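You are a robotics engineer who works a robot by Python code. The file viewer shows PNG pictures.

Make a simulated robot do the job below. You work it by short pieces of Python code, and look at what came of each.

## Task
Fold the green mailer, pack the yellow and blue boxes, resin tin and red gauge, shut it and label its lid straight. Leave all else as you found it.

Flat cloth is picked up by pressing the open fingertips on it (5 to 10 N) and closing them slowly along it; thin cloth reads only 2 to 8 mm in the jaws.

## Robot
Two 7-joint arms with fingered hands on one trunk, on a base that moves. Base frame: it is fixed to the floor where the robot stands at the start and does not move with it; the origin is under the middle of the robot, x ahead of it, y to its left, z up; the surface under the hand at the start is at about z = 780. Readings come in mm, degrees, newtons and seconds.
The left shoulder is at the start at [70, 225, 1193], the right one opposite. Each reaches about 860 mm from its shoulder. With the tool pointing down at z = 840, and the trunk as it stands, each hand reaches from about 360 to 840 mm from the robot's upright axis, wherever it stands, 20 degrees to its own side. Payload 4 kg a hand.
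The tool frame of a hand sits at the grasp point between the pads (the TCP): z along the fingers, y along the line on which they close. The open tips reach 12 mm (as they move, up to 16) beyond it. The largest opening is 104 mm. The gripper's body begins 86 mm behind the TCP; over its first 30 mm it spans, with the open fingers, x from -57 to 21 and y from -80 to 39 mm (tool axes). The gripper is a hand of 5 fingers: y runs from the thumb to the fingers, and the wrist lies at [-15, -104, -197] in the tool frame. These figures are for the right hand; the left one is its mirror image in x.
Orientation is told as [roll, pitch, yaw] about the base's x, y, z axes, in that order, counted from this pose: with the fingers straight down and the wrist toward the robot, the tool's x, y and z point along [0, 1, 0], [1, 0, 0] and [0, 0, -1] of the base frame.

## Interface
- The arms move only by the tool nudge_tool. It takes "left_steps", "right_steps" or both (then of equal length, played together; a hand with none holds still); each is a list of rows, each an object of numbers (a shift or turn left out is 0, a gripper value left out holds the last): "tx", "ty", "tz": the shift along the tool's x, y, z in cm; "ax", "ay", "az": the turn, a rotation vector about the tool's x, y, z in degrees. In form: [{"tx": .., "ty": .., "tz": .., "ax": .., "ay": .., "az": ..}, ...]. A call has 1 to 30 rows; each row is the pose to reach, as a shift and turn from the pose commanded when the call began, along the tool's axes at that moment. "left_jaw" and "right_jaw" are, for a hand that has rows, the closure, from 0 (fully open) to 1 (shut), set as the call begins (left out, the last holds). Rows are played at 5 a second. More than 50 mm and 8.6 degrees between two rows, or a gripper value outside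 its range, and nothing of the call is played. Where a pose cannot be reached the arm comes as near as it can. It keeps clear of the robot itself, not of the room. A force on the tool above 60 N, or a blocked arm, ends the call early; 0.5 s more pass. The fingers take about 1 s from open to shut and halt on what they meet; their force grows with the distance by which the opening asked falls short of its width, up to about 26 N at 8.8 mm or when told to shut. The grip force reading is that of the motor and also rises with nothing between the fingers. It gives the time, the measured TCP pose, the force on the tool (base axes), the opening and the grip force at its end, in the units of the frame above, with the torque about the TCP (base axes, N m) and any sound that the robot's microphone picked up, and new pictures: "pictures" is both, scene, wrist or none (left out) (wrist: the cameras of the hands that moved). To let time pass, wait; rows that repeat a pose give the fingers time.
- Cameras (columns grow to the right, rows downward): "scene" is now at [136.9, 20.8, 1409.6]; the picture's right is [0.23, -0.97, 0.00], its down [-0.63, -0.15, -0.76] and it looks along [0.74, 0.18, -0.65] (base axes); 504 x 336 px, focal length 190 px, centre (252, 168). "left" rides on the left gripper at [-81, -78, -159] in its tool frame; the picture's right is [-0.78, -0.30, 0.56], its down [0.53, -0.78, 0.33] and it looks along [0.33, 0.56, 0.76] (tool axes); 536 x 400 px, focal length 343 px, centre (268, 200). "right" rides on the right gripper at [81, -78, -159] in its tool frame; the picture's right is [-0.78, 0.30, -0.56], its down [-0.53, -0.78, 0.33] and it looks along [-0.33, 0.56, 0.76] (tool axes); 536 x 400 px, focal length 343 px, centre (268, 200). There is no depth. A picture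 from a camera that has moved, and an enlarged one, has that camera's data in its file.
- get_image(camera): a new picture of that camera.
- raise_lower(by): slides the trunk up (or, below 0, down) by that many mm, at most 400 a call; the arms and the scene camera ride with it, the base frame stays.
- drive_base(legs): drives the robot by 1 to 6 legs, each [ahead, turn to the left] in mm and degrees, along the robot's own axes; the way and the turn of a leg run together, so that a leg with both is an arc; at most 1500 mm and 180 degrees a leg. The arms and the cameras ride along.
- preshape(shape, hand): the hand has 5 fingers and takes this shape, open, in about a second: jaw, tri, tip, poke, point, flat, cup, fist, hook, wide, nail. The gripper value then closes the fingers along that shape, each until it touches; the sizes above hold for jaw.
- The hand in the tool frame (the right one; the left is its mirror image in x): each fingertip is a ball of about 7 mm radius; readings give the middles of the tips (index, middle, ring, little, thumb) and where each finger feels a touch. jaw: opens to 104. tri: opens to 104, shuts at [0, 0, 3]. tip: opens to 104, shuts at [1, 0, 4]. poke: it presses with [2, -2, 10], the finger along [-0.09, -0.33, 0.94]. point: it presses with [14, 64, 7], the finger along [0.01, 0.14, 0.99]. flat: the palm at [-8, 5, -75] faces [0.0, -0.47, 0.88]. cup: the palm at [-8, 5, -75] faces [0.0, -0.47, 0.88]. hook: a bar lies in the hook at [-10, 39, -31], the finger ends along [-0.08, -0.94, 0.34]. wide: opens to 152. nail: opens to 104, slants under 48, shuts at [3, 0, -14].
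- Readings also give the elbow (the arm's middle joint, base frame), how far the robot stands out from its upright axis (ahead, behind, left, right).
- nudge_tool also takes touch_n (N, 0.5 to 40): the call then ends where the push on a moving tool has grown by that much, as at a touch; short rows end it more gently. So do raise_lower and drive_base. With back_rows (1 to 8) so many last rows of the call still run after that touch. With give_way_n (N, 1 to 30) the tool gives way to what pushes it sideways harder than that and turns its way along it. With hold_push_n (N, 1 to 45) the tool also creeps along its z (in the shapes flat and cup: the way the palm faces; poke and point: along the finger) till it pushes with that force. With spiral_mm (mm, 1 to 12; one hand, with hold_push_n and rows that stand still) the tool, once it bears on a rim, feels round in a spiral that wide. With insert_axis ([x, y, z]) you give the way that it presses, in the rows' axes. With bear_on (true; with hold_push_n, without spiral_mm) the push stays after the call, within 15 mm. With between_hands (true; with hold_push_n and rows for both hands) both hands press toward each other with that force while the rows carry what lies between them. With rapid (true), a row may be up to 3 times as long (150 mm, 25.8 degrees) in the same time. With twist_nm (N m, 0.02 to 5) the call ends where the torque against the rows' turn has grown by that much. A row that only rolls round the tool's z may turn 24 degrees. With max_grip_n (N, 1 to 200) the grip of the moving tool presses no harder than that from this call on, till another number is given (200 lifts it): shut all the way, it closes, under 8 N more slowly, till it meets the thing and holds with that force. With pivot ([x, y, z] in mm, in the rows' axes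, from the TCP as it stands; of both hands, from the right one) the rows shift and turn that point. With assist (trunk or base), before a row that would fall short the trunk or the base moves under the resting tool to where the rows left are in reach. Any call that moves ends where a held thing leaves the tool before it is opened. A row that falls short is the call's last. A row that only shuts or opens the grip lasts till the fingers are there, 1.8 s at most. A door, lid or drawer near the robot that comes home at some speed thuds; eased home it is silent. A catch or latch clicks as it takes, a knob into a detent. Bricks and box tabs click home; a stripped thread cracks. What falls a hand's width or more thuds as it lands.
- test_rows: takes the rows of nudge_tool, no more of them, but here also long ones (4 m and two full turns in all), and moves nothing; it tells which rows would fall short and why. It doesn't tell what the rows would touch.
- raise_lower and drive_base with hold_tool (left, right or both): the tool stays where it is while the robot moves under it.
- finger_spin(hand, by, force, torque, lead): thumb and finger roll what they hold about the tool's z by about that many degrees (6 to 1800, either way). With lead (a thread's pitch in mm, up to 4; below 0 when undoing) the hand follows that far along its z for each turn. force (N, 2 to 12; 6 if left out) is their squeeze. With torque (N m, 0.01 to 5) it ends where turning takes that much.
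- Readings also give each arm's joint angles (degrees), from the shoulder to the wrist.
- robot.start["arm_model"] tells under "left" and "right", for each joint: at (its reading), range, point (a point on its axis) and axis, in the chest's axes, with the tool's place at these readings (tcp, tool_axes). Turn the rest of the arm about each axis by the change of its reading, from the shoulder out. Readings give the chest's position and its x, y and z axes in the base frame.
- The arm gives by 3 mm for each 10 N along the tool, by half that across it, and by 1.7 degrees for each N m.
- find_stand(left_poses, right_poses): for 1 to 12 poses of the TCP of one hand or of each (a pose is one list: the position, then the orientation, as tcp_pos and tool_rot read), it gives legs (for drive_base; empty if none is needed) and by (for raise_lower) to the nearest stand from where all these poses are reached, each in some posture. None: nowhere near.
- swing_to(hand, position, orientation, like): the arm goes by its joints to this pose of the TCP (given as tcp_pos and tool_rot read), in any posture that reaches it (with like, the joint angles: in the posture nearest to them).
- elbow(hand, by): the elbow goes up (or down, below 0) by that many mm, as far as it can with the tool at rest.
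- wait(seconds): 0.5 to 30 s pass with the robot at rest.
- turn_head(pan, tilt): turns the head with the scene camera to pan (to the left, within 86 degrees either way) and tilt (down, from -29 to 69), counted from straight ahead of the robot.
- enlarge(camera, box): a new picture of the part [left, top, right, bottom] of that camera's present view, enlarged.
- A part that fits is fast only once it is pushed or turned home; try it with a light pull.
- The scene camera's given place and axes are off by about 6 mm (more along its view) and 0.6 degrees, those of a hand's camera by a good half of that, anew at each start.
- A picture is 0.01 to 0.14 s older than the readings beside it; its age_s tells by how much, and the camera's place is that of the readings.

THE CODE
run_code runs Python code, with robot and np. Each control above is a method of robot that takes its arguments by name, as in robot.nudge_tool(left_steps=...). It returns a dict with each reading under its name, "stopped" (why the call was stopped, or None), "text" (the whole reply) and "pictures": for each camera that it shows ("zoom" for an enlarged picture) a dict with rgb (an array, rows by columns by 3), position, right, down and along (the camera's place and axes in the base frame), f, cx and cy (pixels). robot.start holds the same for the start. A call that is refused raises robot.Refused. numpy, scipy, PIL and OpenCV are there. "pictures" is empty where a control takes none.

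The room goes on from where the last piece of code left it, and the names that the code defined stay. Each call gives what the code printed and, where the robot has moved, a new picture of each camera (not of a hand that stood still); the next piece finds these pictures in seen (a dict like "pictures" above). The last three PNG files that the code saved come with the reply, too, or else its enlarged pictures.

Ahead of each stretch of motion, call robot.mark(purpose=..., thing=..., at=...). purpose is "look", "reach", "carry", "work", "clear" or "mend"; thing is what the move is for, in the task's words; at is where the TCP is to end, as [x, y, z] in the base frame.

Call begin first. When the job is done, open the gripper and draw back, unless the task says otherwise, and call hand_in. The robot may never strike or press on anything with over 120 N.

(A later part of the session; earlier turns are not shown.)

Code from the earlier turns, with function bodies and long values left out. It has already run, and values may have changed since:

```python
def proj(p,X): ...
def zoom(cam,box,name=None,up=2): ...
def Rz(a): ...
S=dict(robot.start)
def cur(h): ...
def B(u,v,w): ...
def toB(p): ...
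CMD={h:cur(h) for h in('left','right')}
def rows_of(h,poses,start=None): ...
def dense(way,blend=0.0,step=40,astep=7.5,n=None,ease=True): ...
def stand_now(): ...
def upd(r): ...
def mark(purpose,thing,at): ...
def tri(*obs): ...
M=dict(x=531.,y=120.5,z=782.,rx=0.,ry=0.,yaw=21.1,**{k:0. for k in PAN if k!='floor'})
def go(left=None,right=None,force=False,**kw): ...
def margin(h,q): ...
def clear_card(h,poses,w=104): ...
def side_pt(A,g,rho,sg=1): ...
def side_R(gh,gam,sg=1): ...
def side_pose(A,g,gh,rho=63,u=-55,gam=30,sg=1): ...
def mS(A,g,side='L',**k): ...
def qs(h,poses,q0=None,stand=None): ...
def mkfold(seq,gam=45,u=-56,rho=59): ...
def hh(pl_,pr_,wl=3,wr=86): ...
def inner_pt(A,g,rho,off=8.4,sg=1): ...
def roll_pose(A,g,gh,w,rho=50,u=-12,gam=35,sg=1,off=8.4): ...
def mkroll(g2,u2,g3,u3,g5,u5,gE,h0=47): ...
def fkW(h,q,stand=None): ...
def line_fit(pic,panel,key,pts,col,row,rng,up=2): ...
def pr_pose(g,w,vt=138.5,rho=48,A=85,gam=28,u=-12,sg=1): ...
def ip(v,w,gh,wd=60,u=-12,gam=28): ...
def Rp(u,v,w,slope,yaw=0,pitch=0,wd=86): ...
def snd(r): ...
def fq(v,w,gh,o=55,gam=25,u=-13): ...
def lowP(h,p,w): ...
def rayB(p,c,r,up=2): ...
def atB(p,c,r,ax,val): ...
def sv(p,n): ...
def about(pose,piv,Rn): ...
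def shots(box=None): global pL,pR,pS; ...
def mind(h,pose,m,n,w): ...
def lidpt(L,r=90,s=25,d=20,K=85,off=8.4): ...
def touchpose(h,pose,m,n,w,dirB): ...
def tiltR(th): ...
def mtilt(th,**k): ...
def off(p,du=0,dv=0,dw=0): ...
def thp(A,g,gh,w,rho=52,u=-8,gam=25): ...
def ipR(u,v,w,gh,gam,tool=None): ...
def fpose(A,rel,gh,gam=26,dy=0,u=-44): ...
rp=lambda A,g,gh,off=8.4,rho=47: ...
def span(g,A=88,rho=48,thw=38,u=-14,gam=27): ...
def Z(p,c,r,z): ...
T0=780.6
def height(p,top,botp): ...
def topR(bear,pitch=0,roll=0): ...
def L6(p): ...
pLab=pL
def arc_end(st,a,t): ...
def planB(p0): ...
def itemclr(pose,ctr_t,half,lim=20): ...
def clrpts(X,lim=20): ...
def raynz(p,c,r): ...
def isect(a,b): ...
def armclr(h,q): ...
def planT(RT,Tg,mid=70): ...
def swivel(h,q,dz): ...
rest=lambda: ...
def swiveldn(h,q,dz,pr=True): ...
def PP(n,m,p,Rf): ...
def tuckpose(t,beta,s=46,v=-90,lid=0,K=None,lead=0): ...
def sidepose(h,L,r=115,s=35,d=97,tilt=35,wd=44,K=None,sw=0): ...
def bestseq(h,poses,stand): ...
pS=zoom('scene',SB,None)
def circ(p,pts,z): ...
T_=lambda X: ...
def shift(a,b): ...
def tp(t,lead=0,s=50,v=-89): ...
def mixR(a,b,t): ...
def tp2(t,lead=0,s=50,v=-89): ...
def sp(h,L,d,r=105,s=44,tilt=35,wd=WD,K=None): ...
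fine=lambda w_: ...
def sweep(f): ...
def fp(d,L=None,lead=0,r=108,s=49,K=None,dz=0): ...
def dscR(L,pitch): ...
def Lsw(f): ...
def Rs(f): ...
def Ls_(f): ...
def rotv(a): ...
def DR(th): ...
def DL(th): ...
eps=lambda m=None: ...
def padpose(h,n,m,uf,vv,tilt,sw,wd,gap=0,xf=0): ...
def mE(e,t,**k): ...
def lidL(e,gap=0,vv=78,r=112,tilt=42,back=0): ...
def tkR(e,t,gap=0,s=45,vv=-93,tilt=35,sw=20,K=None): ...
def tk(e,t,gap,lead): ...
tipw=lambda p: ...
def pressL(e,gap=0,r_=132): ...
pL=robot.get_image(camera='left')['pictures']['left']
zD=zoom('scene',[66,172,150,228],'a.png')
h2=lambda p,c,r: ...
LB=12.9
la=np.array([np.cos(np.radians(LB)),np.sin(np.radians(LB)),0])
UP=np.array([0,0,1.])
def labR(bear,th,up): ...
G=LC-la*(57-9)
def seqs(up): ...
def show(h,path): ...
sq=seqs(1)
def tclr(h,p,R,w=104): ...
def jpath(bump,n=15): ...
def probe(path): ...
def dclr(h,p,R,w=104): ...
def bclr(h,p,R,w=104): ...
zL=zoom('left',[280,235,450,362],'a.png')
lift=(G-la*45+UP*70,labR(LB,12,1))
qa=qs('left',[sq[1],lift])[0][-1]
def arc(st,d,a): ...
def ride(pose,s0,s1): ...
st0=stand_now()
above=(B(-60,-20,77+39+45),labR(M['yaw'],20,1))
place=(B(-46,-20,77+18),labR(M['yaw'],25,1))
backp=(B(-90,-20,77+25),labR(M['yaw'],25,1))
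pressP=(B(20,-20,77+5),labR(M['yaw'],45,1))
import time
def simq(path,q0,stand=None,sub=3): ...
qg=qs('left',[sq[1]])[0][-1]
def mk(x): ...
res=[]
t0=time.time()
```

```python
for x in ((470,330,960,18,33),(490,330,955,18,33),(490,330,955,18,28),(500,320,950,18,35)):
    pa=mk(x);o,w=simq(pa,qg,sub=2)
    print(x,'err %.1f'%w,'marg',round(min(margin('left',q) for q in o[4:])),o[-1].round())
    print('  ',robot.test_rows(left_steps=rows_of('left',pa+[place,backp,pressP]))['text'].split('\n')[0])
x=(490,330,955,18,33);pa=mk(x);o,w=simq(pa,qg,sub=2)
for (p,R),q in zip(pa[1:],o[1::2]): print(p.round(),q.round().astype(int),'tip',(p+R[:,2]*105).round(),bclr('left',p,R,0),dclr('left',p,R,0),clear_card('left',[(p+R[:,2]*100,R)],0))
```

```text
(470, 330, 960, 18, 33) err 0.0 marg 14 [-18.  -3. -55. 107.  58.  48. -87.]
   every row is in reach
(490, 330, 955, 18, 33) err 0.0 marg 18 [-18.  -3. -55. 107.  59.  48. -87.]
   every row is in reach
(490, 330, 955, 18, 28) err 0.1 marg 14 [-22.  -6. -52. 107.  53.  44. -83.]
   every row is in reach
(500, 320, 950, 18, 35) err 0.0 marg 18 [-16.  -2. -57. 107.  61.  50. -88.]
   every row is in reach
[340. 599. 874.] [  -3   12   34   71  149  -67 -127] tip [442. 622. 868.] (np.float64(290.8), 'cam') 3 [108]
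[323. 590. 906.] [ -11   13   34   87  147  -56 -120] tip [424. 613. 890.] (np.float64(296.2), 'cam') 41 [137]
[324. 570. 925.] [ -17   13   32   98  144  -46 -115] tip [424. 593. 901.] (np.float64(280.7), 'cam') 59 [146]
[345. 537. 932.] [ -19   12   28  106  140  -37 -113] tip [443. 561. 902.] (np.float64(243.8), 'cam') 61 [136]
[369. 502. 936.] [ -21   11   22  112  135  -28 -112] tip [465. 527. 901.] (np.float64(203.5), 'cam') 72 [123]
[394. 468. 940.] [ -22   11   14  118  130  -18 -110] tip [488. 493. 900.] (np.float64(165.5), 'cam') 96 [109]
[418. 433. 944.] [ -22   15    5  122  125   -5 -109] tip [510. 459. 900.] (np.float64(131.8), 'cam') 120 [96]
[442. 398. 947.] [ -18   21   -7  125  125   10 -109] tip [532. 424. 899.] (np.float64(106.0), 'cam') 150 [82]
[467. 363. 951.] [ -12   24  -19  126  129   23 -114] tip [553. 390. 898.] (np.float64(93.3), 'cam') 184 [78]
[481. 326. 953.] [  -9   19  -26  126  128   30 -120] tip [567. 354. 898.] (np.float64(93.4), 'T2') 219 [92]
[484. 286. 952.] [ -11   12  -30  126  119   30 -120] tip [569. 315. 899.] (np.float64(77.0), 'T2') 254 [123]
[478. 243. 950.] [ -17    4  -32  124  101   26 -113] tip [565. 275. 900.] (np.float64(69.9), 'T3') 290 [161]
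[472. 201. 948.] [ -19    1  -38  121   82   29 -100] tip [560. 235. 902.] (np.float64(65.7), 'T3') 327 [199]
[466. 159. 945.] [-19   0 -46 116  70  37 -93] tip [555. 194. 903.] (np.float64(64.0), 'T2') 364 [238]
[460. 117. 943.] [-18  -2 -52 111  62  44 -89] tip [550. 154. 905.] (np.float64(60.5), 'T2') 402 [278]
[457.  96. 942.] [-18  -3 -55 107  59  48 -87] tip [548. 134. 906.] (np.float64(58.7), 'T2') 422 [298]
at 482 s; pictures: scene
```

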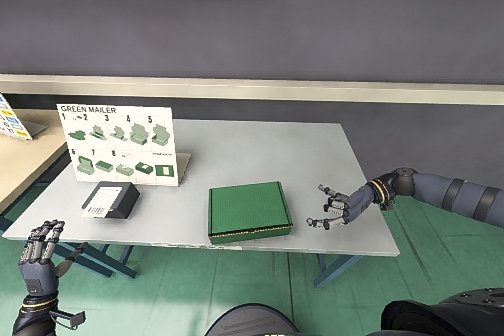

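```python
r=robot.preshape(shape='tri',hand='left');upd(r)
print(S['left_tcp_pos'],S['left_tool_rot'],CMD['left'][0],S['chest position'])
END=np.array([343.5,596.5,855.5])
G=END+la*6
mark('reach','label',G)
gp=(G,labR(LB,0,1))
pa=dense([CMD['left'],(G-la*30+UP*1,gp[1]),gp],blend=0.5,step=18,astep=4)
r=go(left=pa,lj=1-34/104,max_grip_n=10)
print(S['left_tcp_pos'],G)
shots([66,172,150,228])
```

```text
[278.6, 585.0, 876.0] [8.2, -84.8, 4.7] [277.9 584.5 871. ] [71.1, 0.4, 1197.1]
t 484.8 stopped: None
   left_force: [-0.6, -0.6, -0.6]
   left_wrist_torque: [-0.03, 0.0, 0.0]
   left_grip_width: 34.2
   left_grasp_force: 0.1
   left_fingertips: [[-7.6, 24.1, 4.1], [9.5, 24.7, 4.2], [25.0, -7.1, -55.9], [36.3, -8.5, -61.5], [-0.4, -24.9, 3.7]]
   left_joint angles: [0.6, 11.8, 34.2, 63.7, 149.8, -73.1, -131.2]
   left joints allow a turn about the tool's z of: [70.0, -120.0]
   left tcpB [ 36.  486.4  80.2] cmd err [1.1 1.8 5.3] 0.6
[349.7, 599.9, 860.8] [349.3 597.8 855.5]
at 485 s; pictures: scene, left, s.png, r.png, l.png
```

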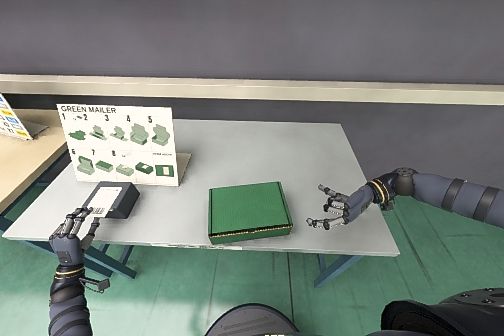

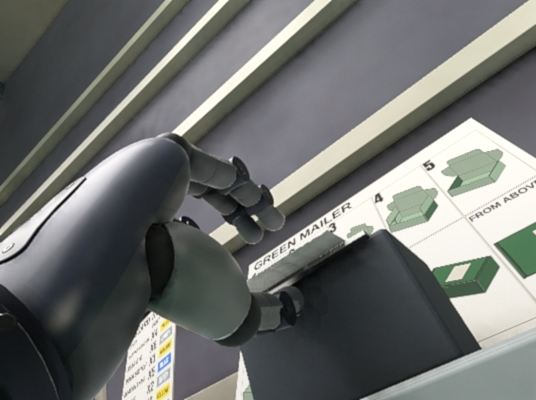

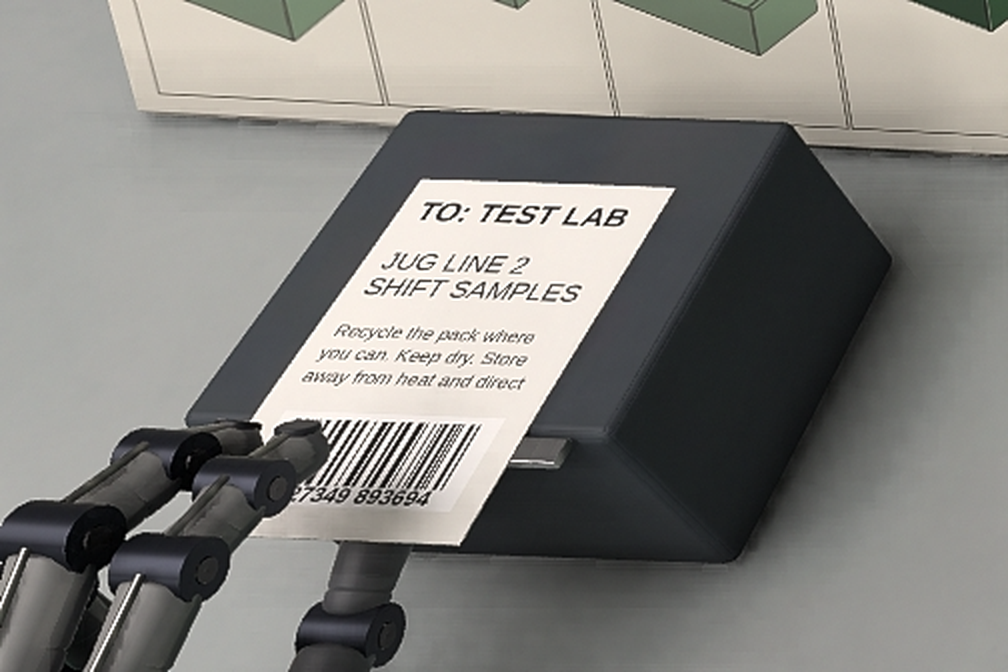

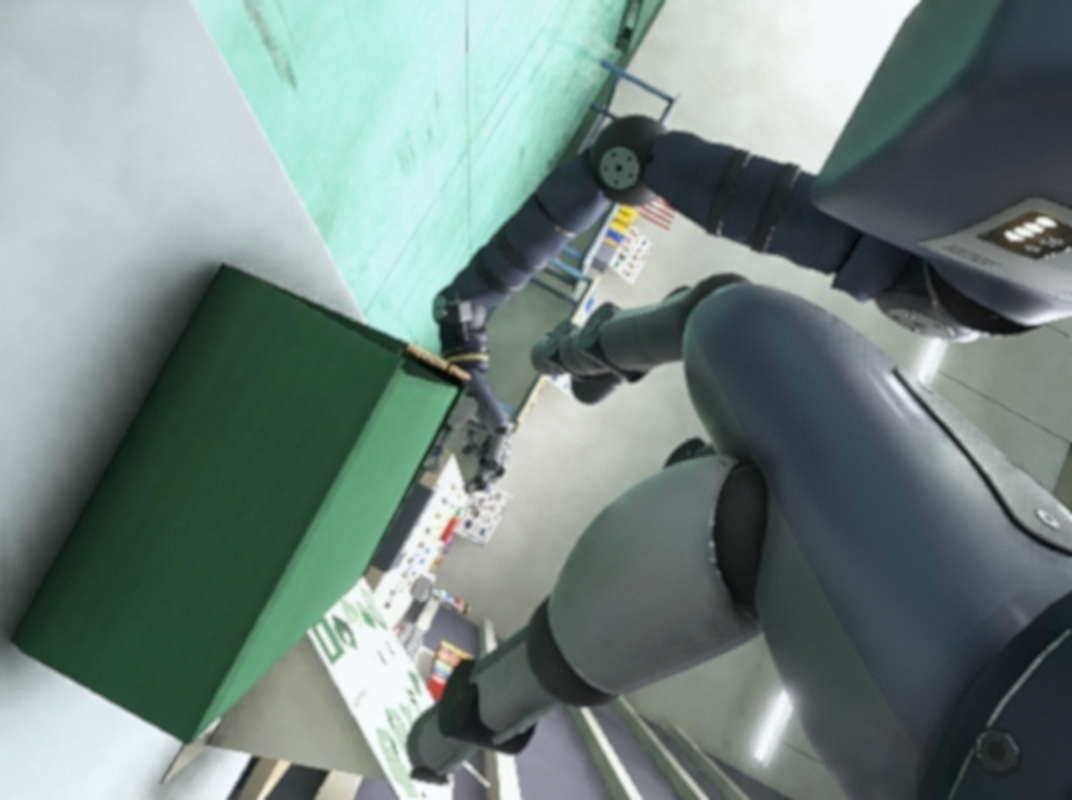

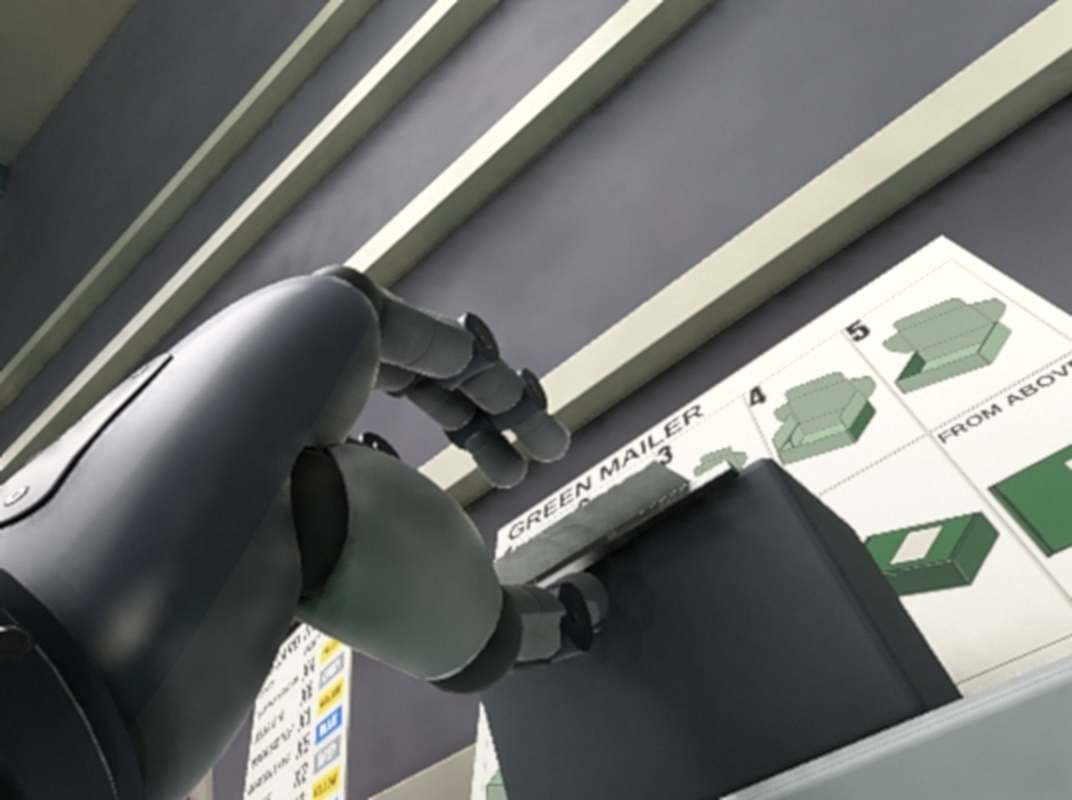

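```python
zL2=zoom('left',[225,195,395,322],'a.png')
p,R=cur('left')
for t in S['left_fingertips']:
    print(t,2*proj(zL2,p+R@np.array(t)))
```

```text
[-7.6, 24.1, 4.1] [297.9 182.2]
[9.5, 24.7, 4.2] [161.4 266.4]
[25.0, -7.1, -55.9] [-381.5  536.7]
[36.3, -8.5, -61.5] [-548.3  615.3]
[-0.4, -24.9, 3.7] [405.9 699. ]
at 485 s; pictures: a.png
```

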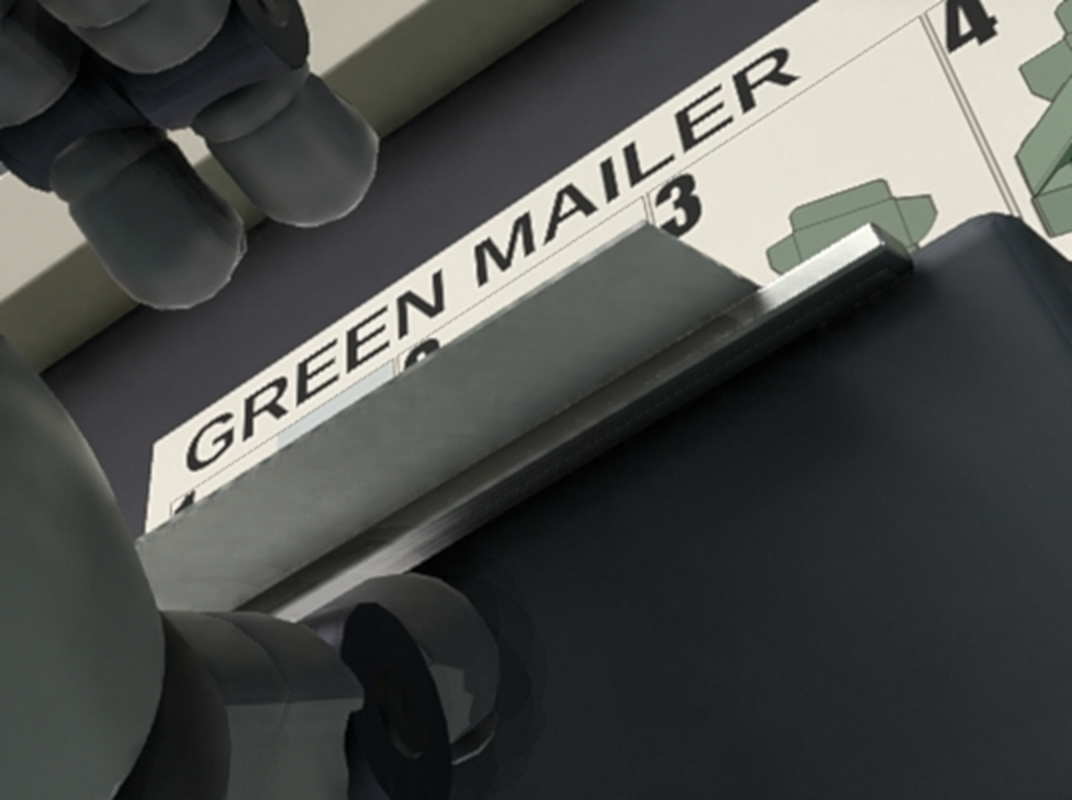

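```python
o=np.array([12,-27])
for nm,ob in (('BR',[h2(zD,461,545),h2(zL2,647-o[0],220-o[1])]),('BR LL',[h2(pLab,744,605),h2(zL2,647-o[0],220-o[1])]),('bar',[h2(zD,555,461),h2(zL2,872-o[0],222-o[1])]),('bar LL',[h2(pLab,760,519),h2(zL2,872-o[0],222-o[1])])):
    X,e=tri(*ob);print(nm,X,e,'tool',R.T@(X-p))
sv(zoom('scene',[66,196,120,232]),'a.png')
```

```text
BR [350.7 561.2 855.2] [np.float64(0.6), np.float64(0.6)] tool [-38.   -5.3  -7.7]
BR LL [356.2 562.3 857. ] [np.float64(1.2), np.float64(1.2)] tool [-38.2  -3.4  -2.1]
bar [377.4 555.7 855.5] [np.float64(0.2), np.float64(0.2)] tool [-49.4  -4.8  17. ]
bar LL [382.2 556.1 857. ] [np.float64(1.4), np.float64(1.4)] tool [-50.1  -3.2  21.9]
at 485 s; pictures: a.png
```

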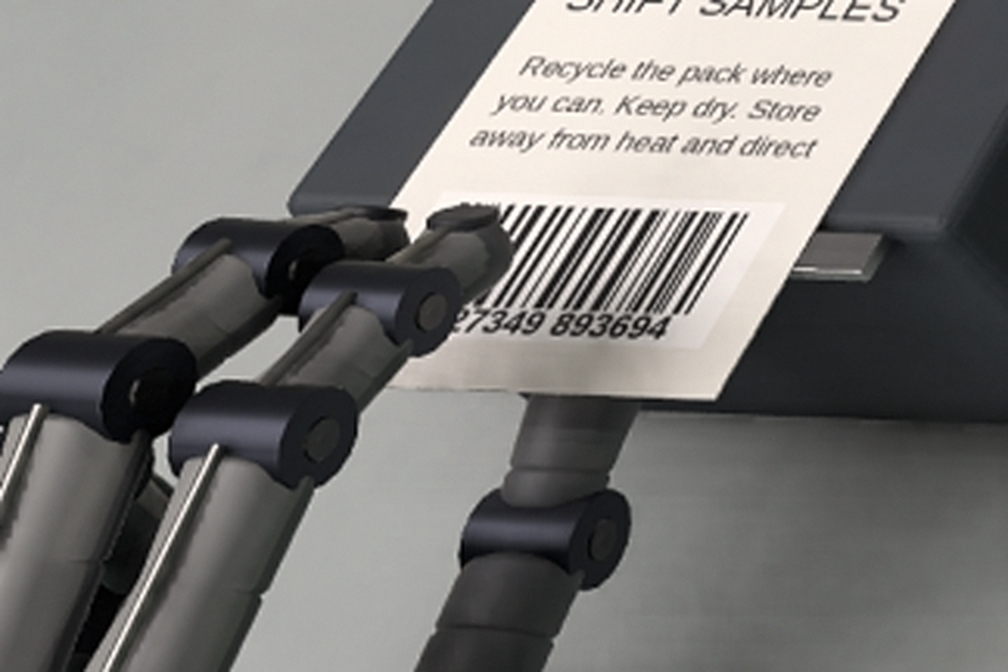

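```python
gp=(CMD['left'][0]+la*1.5-UP*4.3,CMD['left'][1])
mark('reach','label',gp[0])
r=go(left=[gp,gp,gp,gp],lj=1.0,max_grip_n=10)
print(S['left_tcp_pos'])
shots([66,172,150,228])
```

```text
t 486.1 stopped: None
   left_force: [-0.6, 0.0, -0.3]
   left_mean force: [0.24, 0.21, -0.4]
   left_wrist_torque: [-0.02, 0.0, 0.0]
   left_grip_width: 0.0
   left_grasp_force: 2.5
   left_fingertips: [[-9.1, 5.9, 4.9], [9.3, 6.6, 4.6], [25.0, -7.1, -55.9], [36.3, -8.5, -61.5], [-0.3, -8.4, 3.5]]
   left_touch: [[-8.9, -0.2, 4.5], [8.5, -1.4, 3.7], -, -, [0.2, -1.2, 3.2]]
   left_joint angles: [1.2, 11.8, 34.1, 62.3, 149.6, -73.9, -131.7]
   left joints allow a turn about the tool's z of: [70.0, -120.0]
   left tcpB [ 36.6 484.8  75.5] cmd err [0.3 0.5 4.9] 0.6
[350.9, 598.7, 856.1]
at 486 s; pictures: scene, left, s.png, r.png, l.png
```

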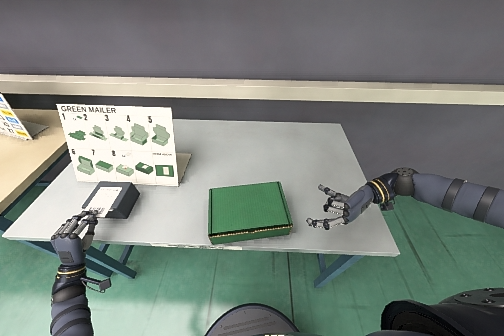

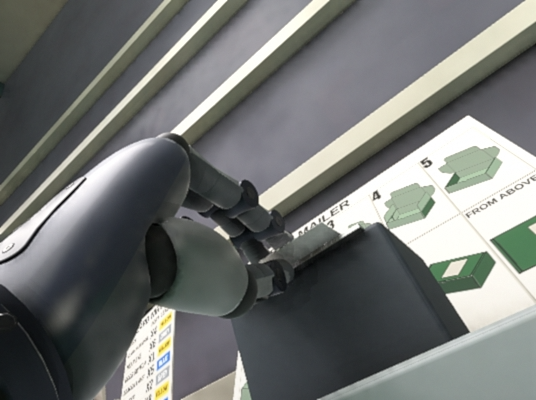

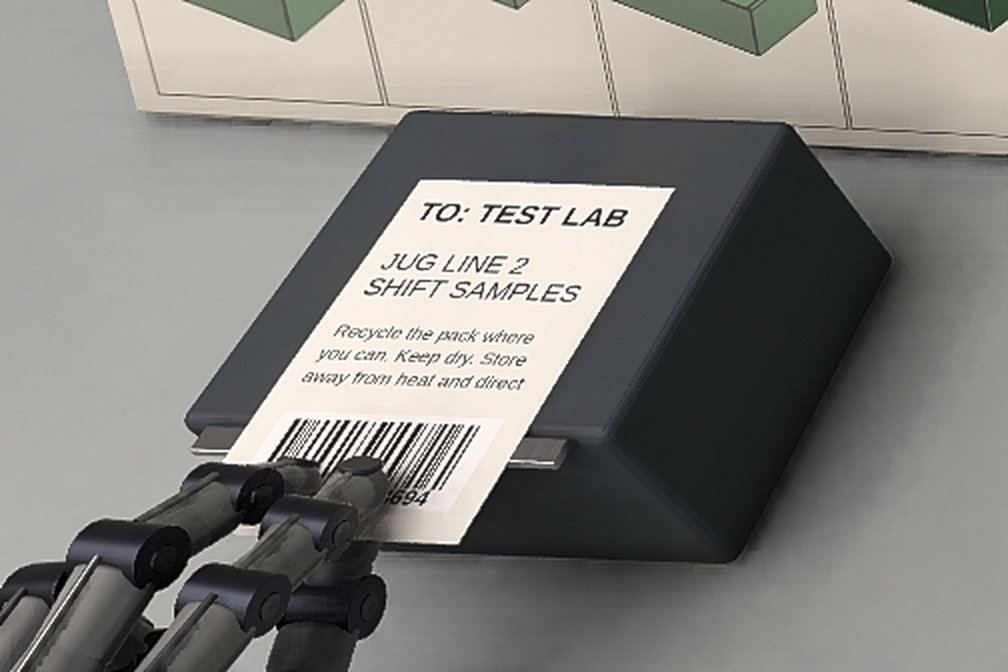

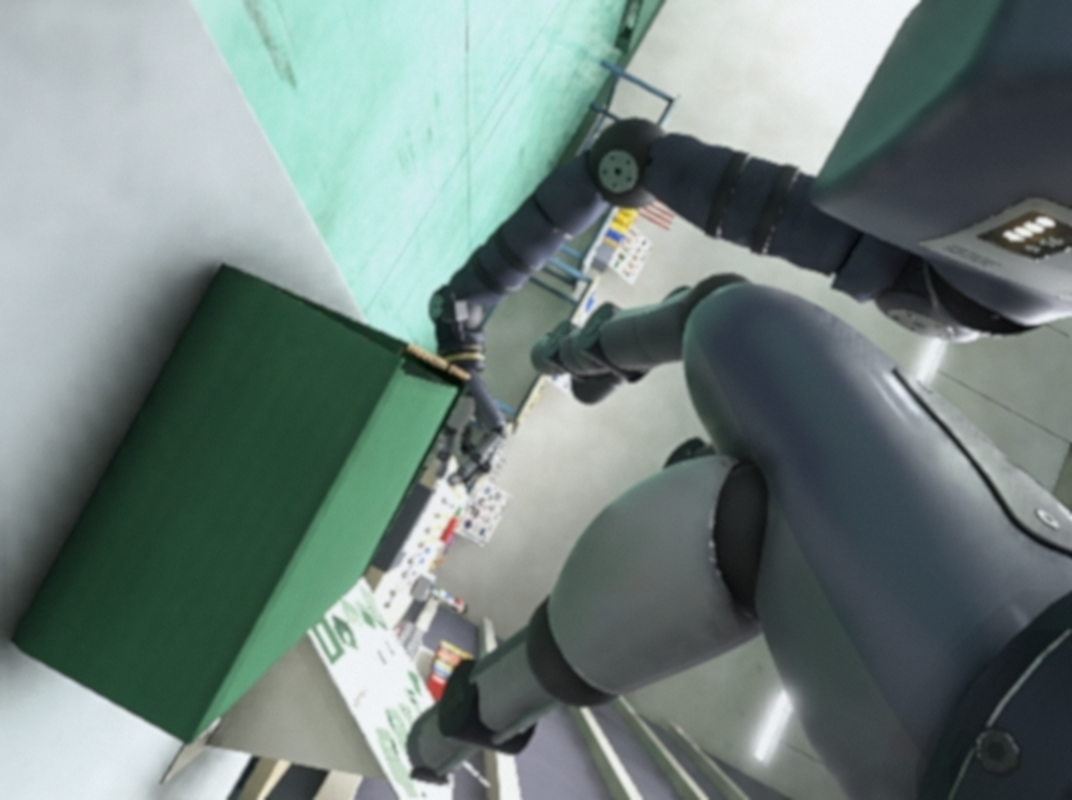

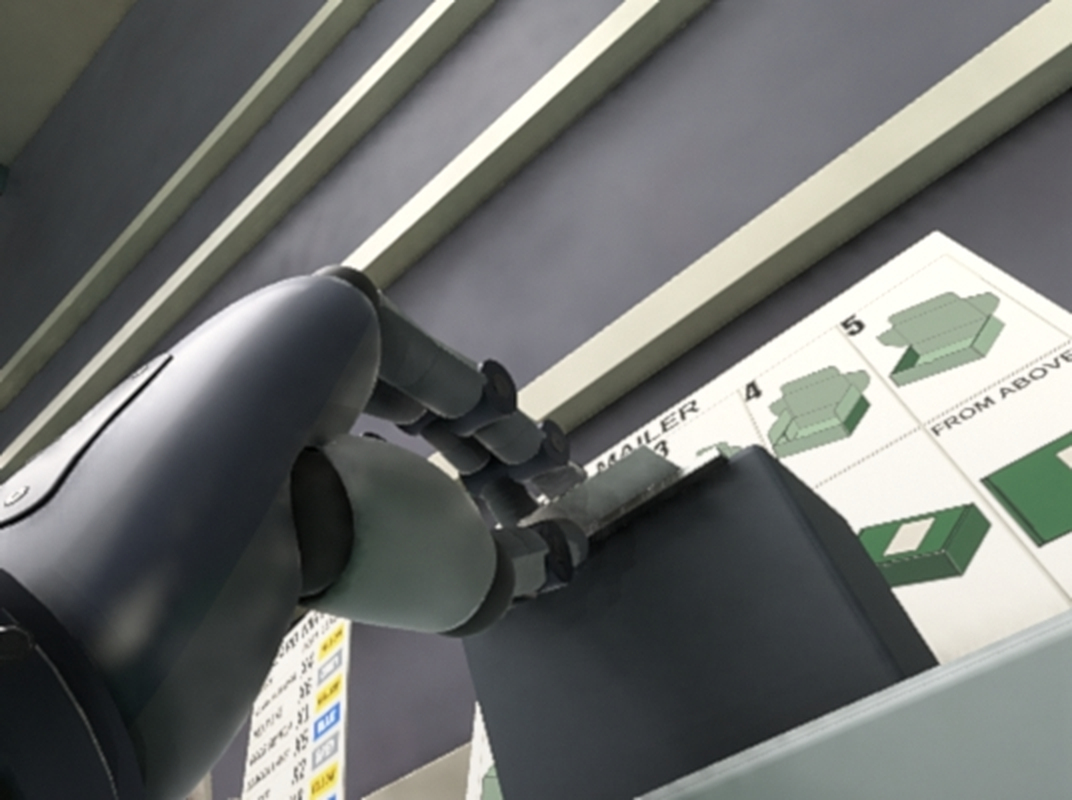

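```python
g0=CMD['left']
mark('work','label',g0[0]-la*24+UP*20)
pa=[g0]+[(g0[0]-la*a+UP*b,labR(LB,t,1)) for a,b,t in((2,1.5,0.4),(5,4,1),(9,7.5,2),(14,11.5,3),(19,16,4),(24,20,5))]
r=go(left=pa,lj=1.0,max_grip_n=18,touch_n=9)
snd(r) if callable(snd) else None
shots([60,165,150,225])
```

```text
t 488.2 stopped: None
   left_force: [0.5, 1.0, -0.2]
   left_wrist_torque: [0.01, -0.02, -0.01]
   left_grip_width: 0.0
   left_grasp_force: 18.2
   left_fingertips: [[-9.4, 4.9, 3.5], [7.4, 4.6, 3.6], [24.9, -4.3, -65.9], [37.1, -5.8, -70.9], [-1.1, -6.7, 2.3]]
   left_touch: [[-9.0, -1.0, 3.3], [7.3, 0.4, 2.8], -, -, [-0.8, -1.1, 2.4]]
   left_joint angles: [-6.2, 11.6, 35.3, 75.5, 147.8, -65.5, -125.3]
   left joints allow a turn about the tool's z of: [90.0, -110.0]
   left tcpB [ 13.3 489.2  96.4] cmd err [0.6 0.7 5.8] 0.6
at 488 s; pictures: scene, left, s.png, r.png, l.png
```

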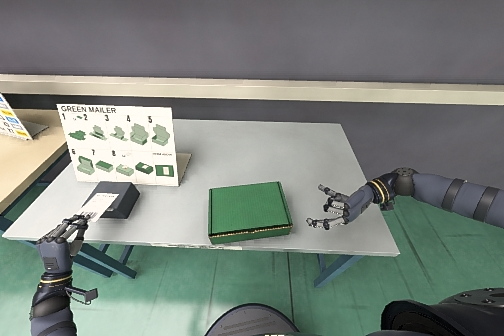

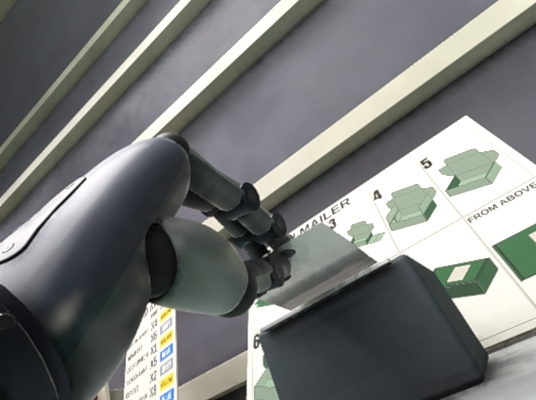

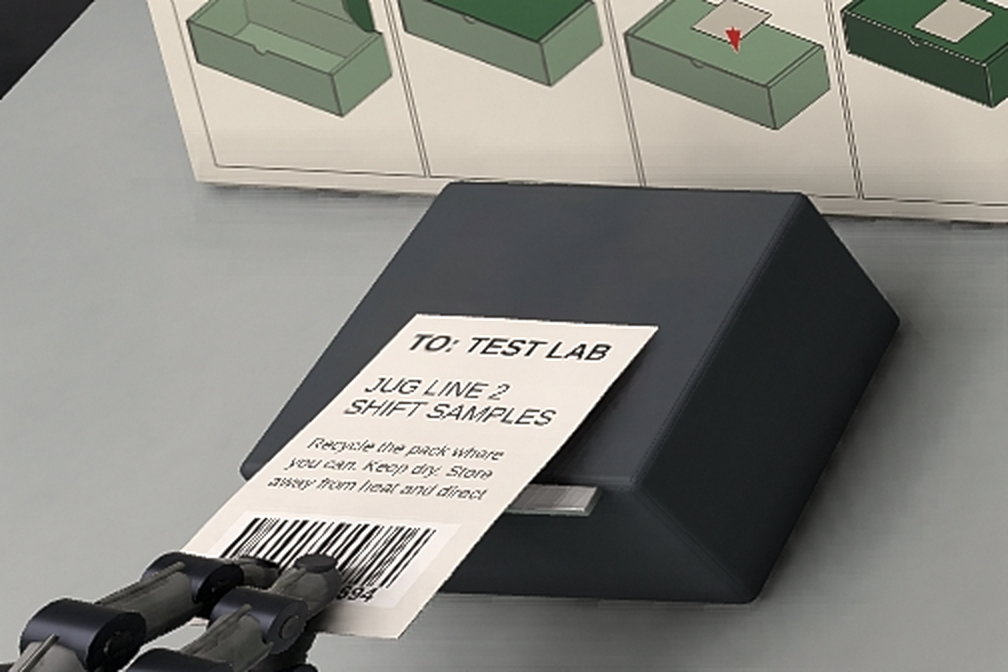

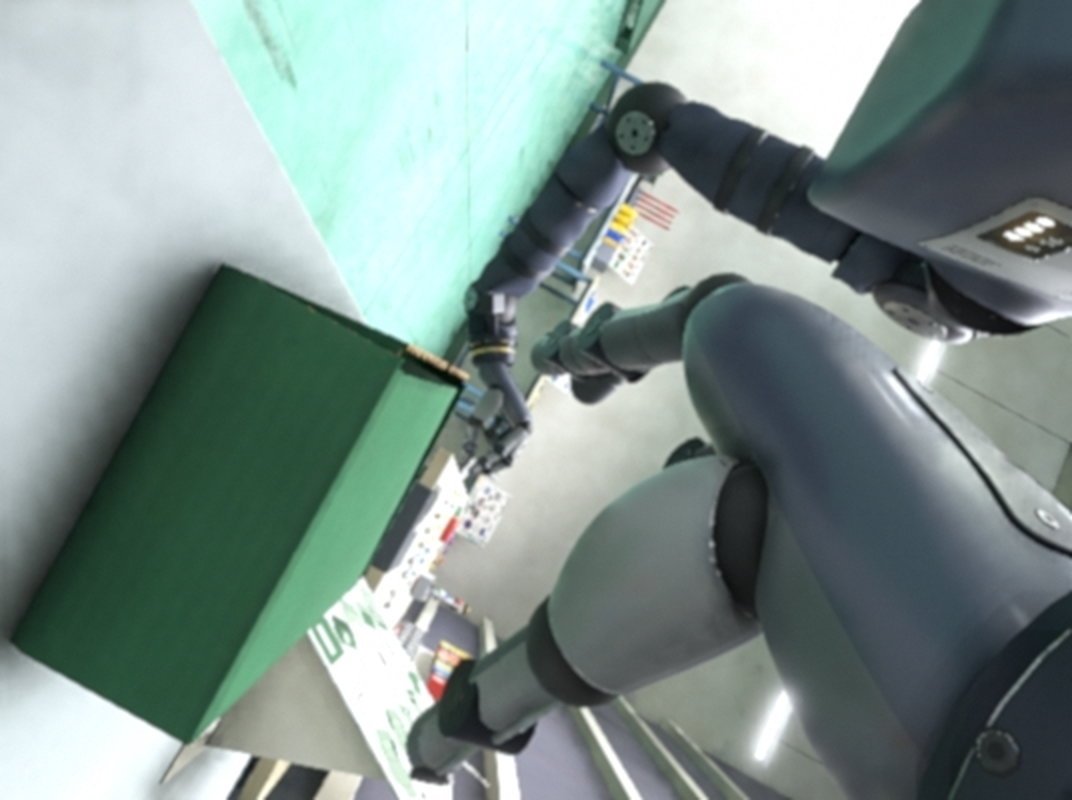

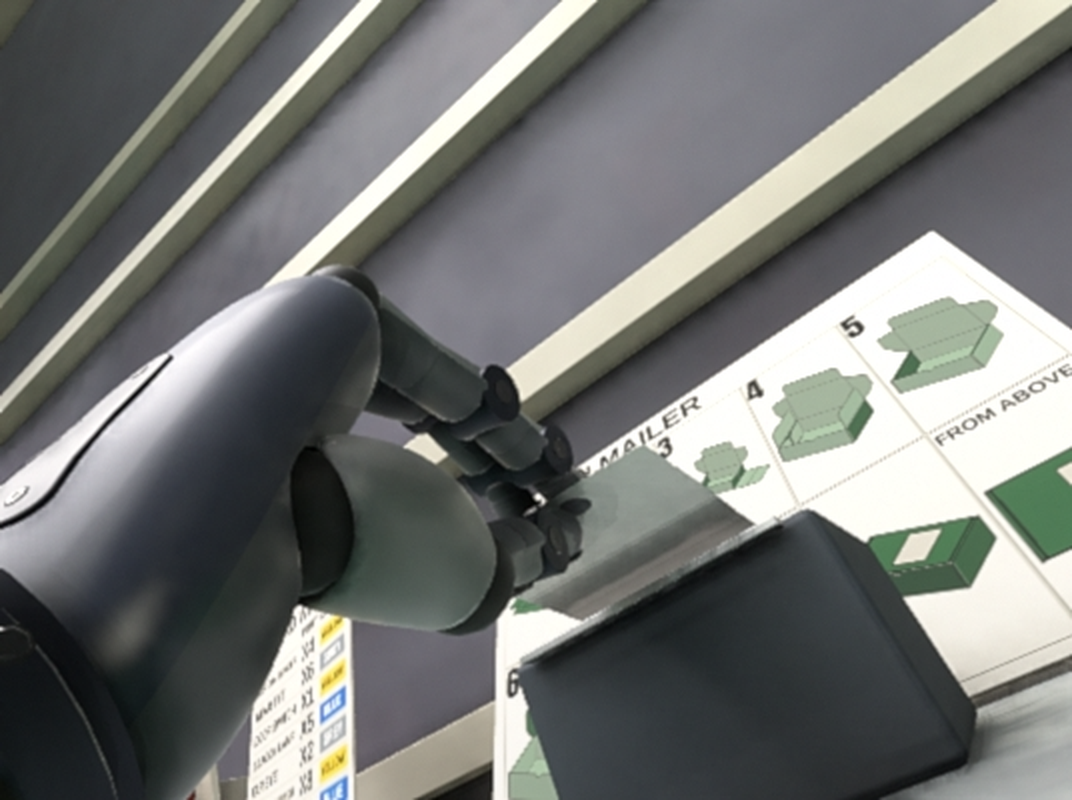

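```python
pG=pS; pGL=pL; poseG=cur('left')
zB=zoom('scene',[196,174,304,246],'a.png')
```

```text
at 488 s; pictures: a.png
```

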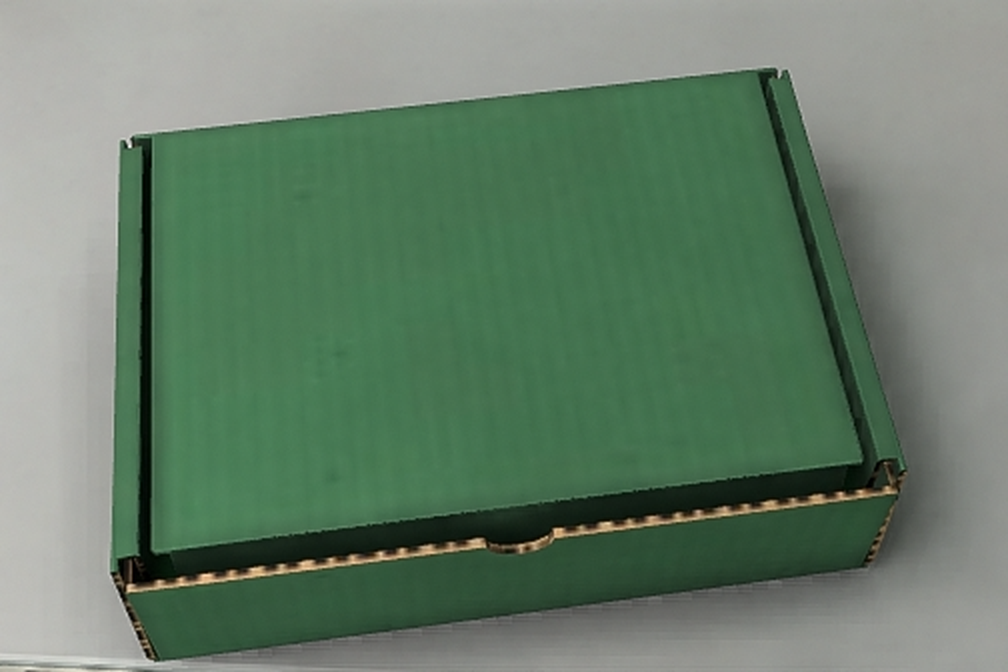

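```python
cs={'BL':(152,136),'BR':(756,72),'FR':(862,462),'FL':(153,553),'wFL':(128,588),'wFR':(897,490),'sFL':(111,558),'sFR':(903,455)}
for w in (75,78,81,84):
    P={k:toB(Z(zB,*c,T0+w)) for k,c in cs.items()}
    print(w,{k:v[:2].round(1).tolist() for k,v in P.items()})
    an=lambda a,b:round(np.degrees(np.arctan2(*(P[a]-P[b])[[1,0]])),1)
    print('   widths',np.linalg.norm(P['BL']-P['BR']).round(1),np.linalg.norm(P['FL']-P['FR']).round(1),'angles',an('BL','FL'),an('BR','FR'),an('BL','BR')-90,an('FL','FR')-90)
zR=zoom('right',[160,130,290,227],'a.png')
```

```text
75 {'BL': [87.6, 116.2], 'BR': [86.2, -116.8], 'FR': [-76.7, -115.0], 'FL': [-75.9, 115.5], 'wFL': [-86.2, 123.3], 'wFR': [-87.7, -123.7], 'sFL': [-75.7, 128.7], 'sFR': [-76.2, -129.1]}
   widths 232.9 230.6 angles 0.2 -0.6 -0.29999999999999716 -0.20000000000000284
78 {'BL': [85.3, 115.7], 'BR': [84.0, -116.0], 'FR': [-78.1, -114.2], 'FL': [-77.2, 115.1], 'wFL': [-87.5, 122.8], 'wFR': [-89.0, -122.9], 'sFL': [-77.1, 128.2], 'sFR': [-77.5, -128.2]}
   widths 231.7 229.3 angles 0.2 -0.6 -0.29999999999999716 -0.20000000000000284
81 {'BL': [83.1, 115.2], 'BR': [81.8, -115.1], 'FR': [-79.4, -113.4], 'FL': [-78.6, 114.6], 'wFL': [-88.7, 122.3], 'wFR': [-90.3, -122.0], 'sFL': [-78.4, 127.6], 'sFR': [-78.9, -127.3]}
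   widths 230.4 228.0 angles 0.2 -0.6 -0.29999999999999716 -0.20000000000000284
84 {'BL': [80.8, 114.8], 'BR': [79.5, -114.3], 'FR': [-80.8, -112.6], 'FL': [-79.9, 114.2], 'wFL': [-90.0, 121.8], 'wFR': [-91.5, -121.2], 'sFL': [-79.8, 127.1], 'sFR': [-80.2, -126.4]}
   widths 229.1 226.8 angles 0.2 -0.6 -0.29999999999999716 -0.20000000000000284
at 488 s; pictures: a.png
```

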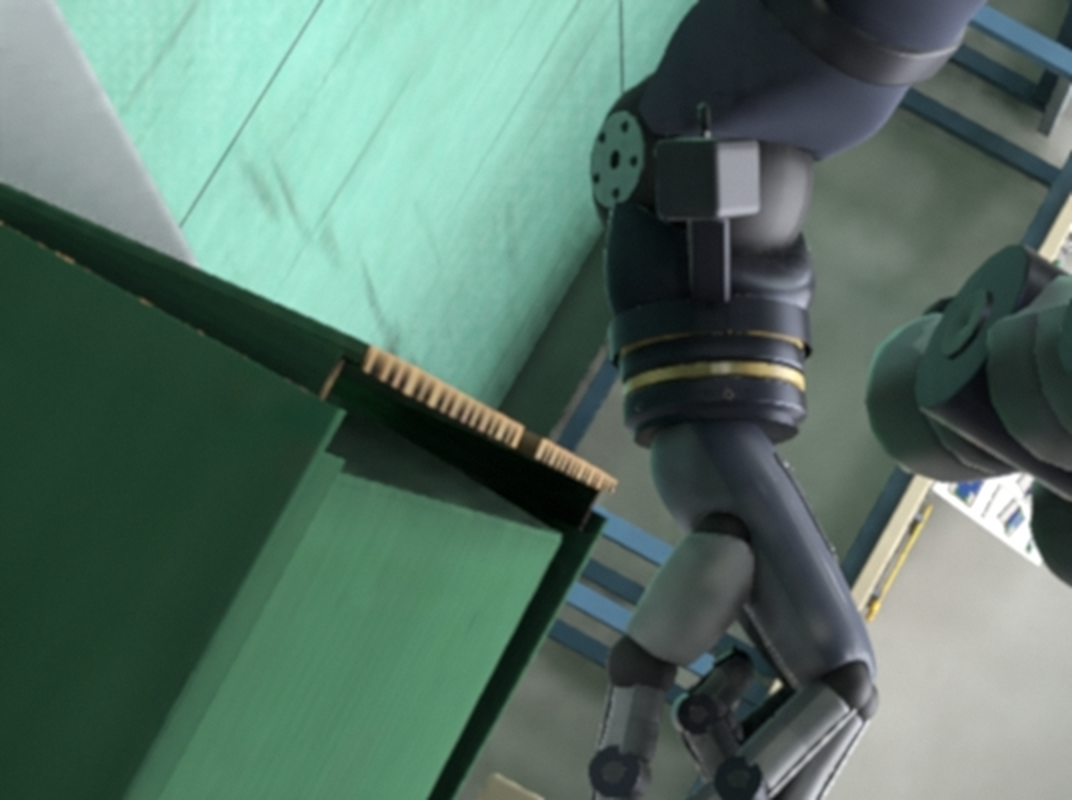

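```python
CMD['left']=cur('left')
YB=22.45
above=(B(-44,-20,77+78),labR(YB,20,1))
lift=(G-la*40+UP*72,labR(LB,12,1))
m1=(np.array([492,330,960.]),labR(18,33,1))
pa=dense([CMD['left'],lift,m1,above],blend=1.0,step=42,astep=8)
o,w=simq([CMD['left']]+pa,S['left_joint angles'],sub=2)
print(len(pa),w,min(margin('left',q) for q in o),o[-1].round())
assert w<1 and o[-1][5]>30
mark('carry','label',above[0])
r=go(left=pa)
shots([186,150,314,236])
```

```text
16 0.04184094772791467 16.89483299650996 [-14.  -2. -55. 106.  62.  49. -87.]
t 492.4 stopped: None
   left_force: [0.2, -0.5, 0.8]
   left_wrist_torque: [-0.03, 0.0, -0.01]
   left_grip_width: 0.0
   left_grasp_force: 17.5
   left_fingertips: [[-7.4, 3.1, 3.7], [7.4, 4.6, 3.6], [24.9, -4.3, -65.9], [37.1, -5.8, -70.9], [-1.0, -4.6, 2.0]]
   left_touch: [[-7.3, 0.1, 4.6], [7.2, -0.5, 3.7], -, -, [-1.0, -1.1, 3.3]]
   left_joint angles: [-7.9, 1.9, -61.4, 105.8, 70.4, 56.1, -91.2]
   left joints allow a turn about the tool's z of: [40.0, -20.0]
   left tcpB [-43.7 -20.7 152.4] cmd err [ 0.3 -0.7 -2.6] 0.4
at 492 s; pictures: scene, left, s.png, r.png, l.png
```

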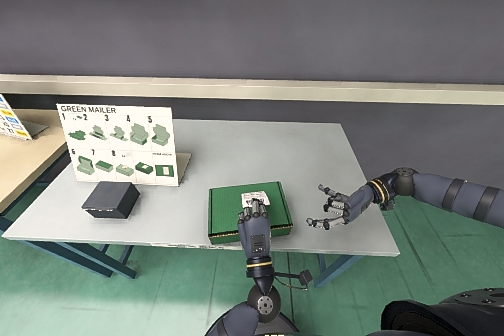

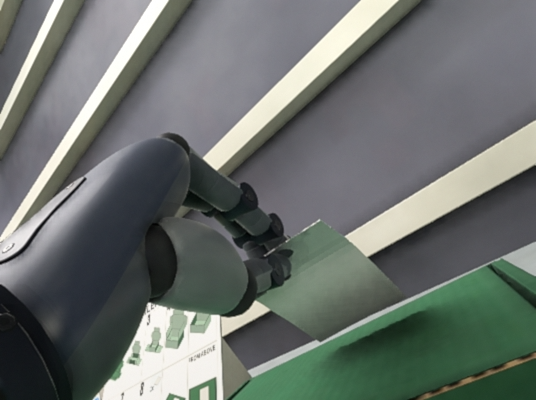

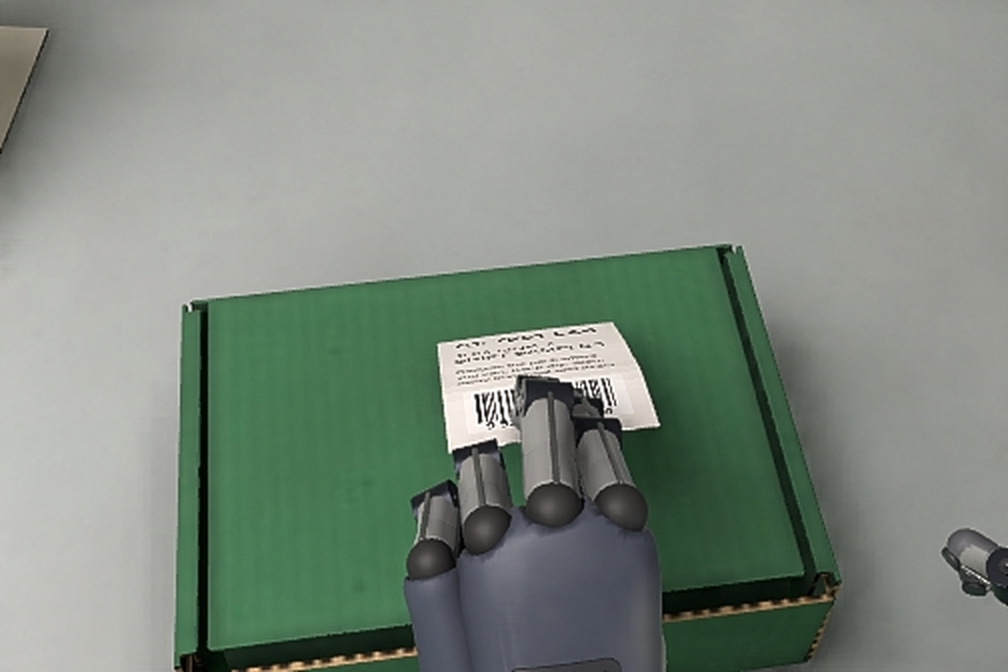

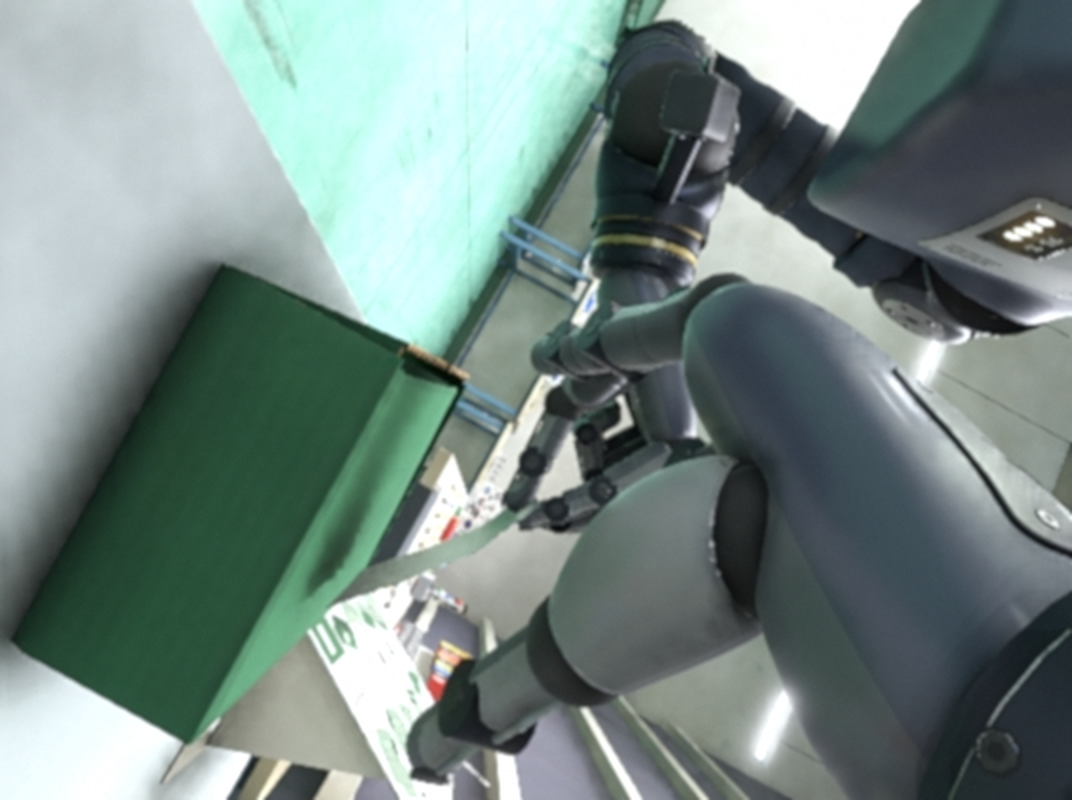

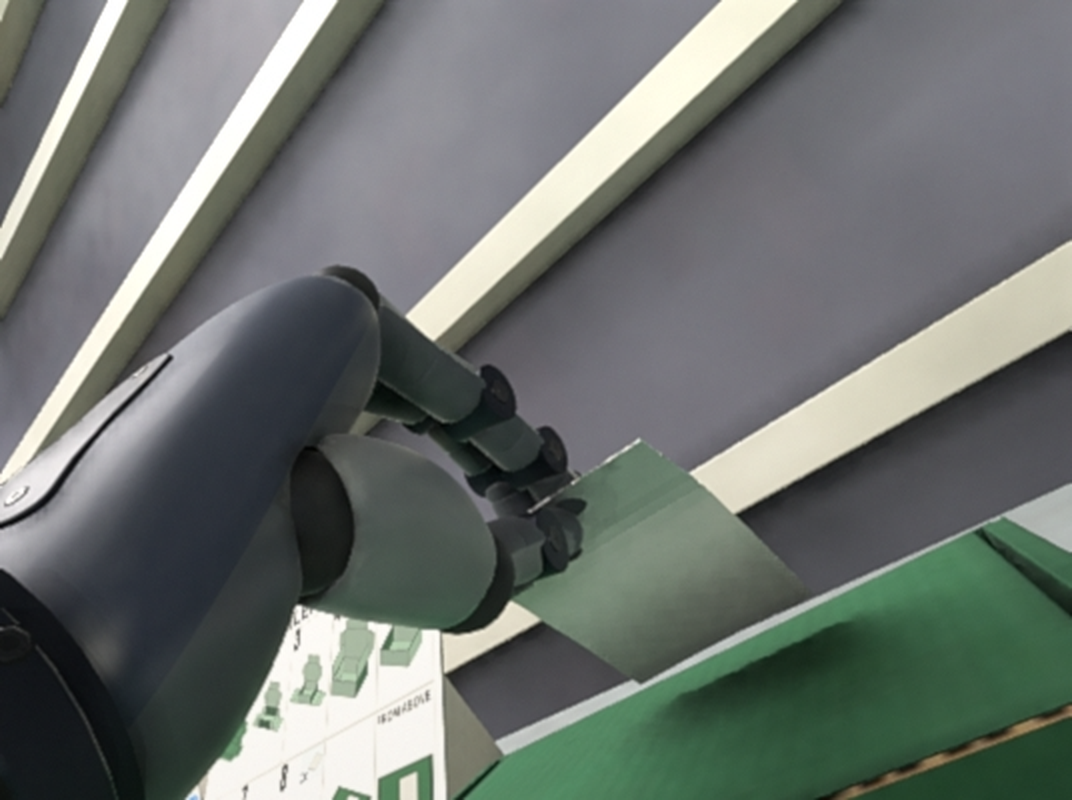

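```python
zS=zoom('scene',[222,180,285,222],'a.png')
zL=zoom('left',[240,205,430,347],'b.png')
zR=zoom('right',[140,225,290,337],'c.png')
```

```text
at 492 s; pictures: a.png, b.png, c.png
```

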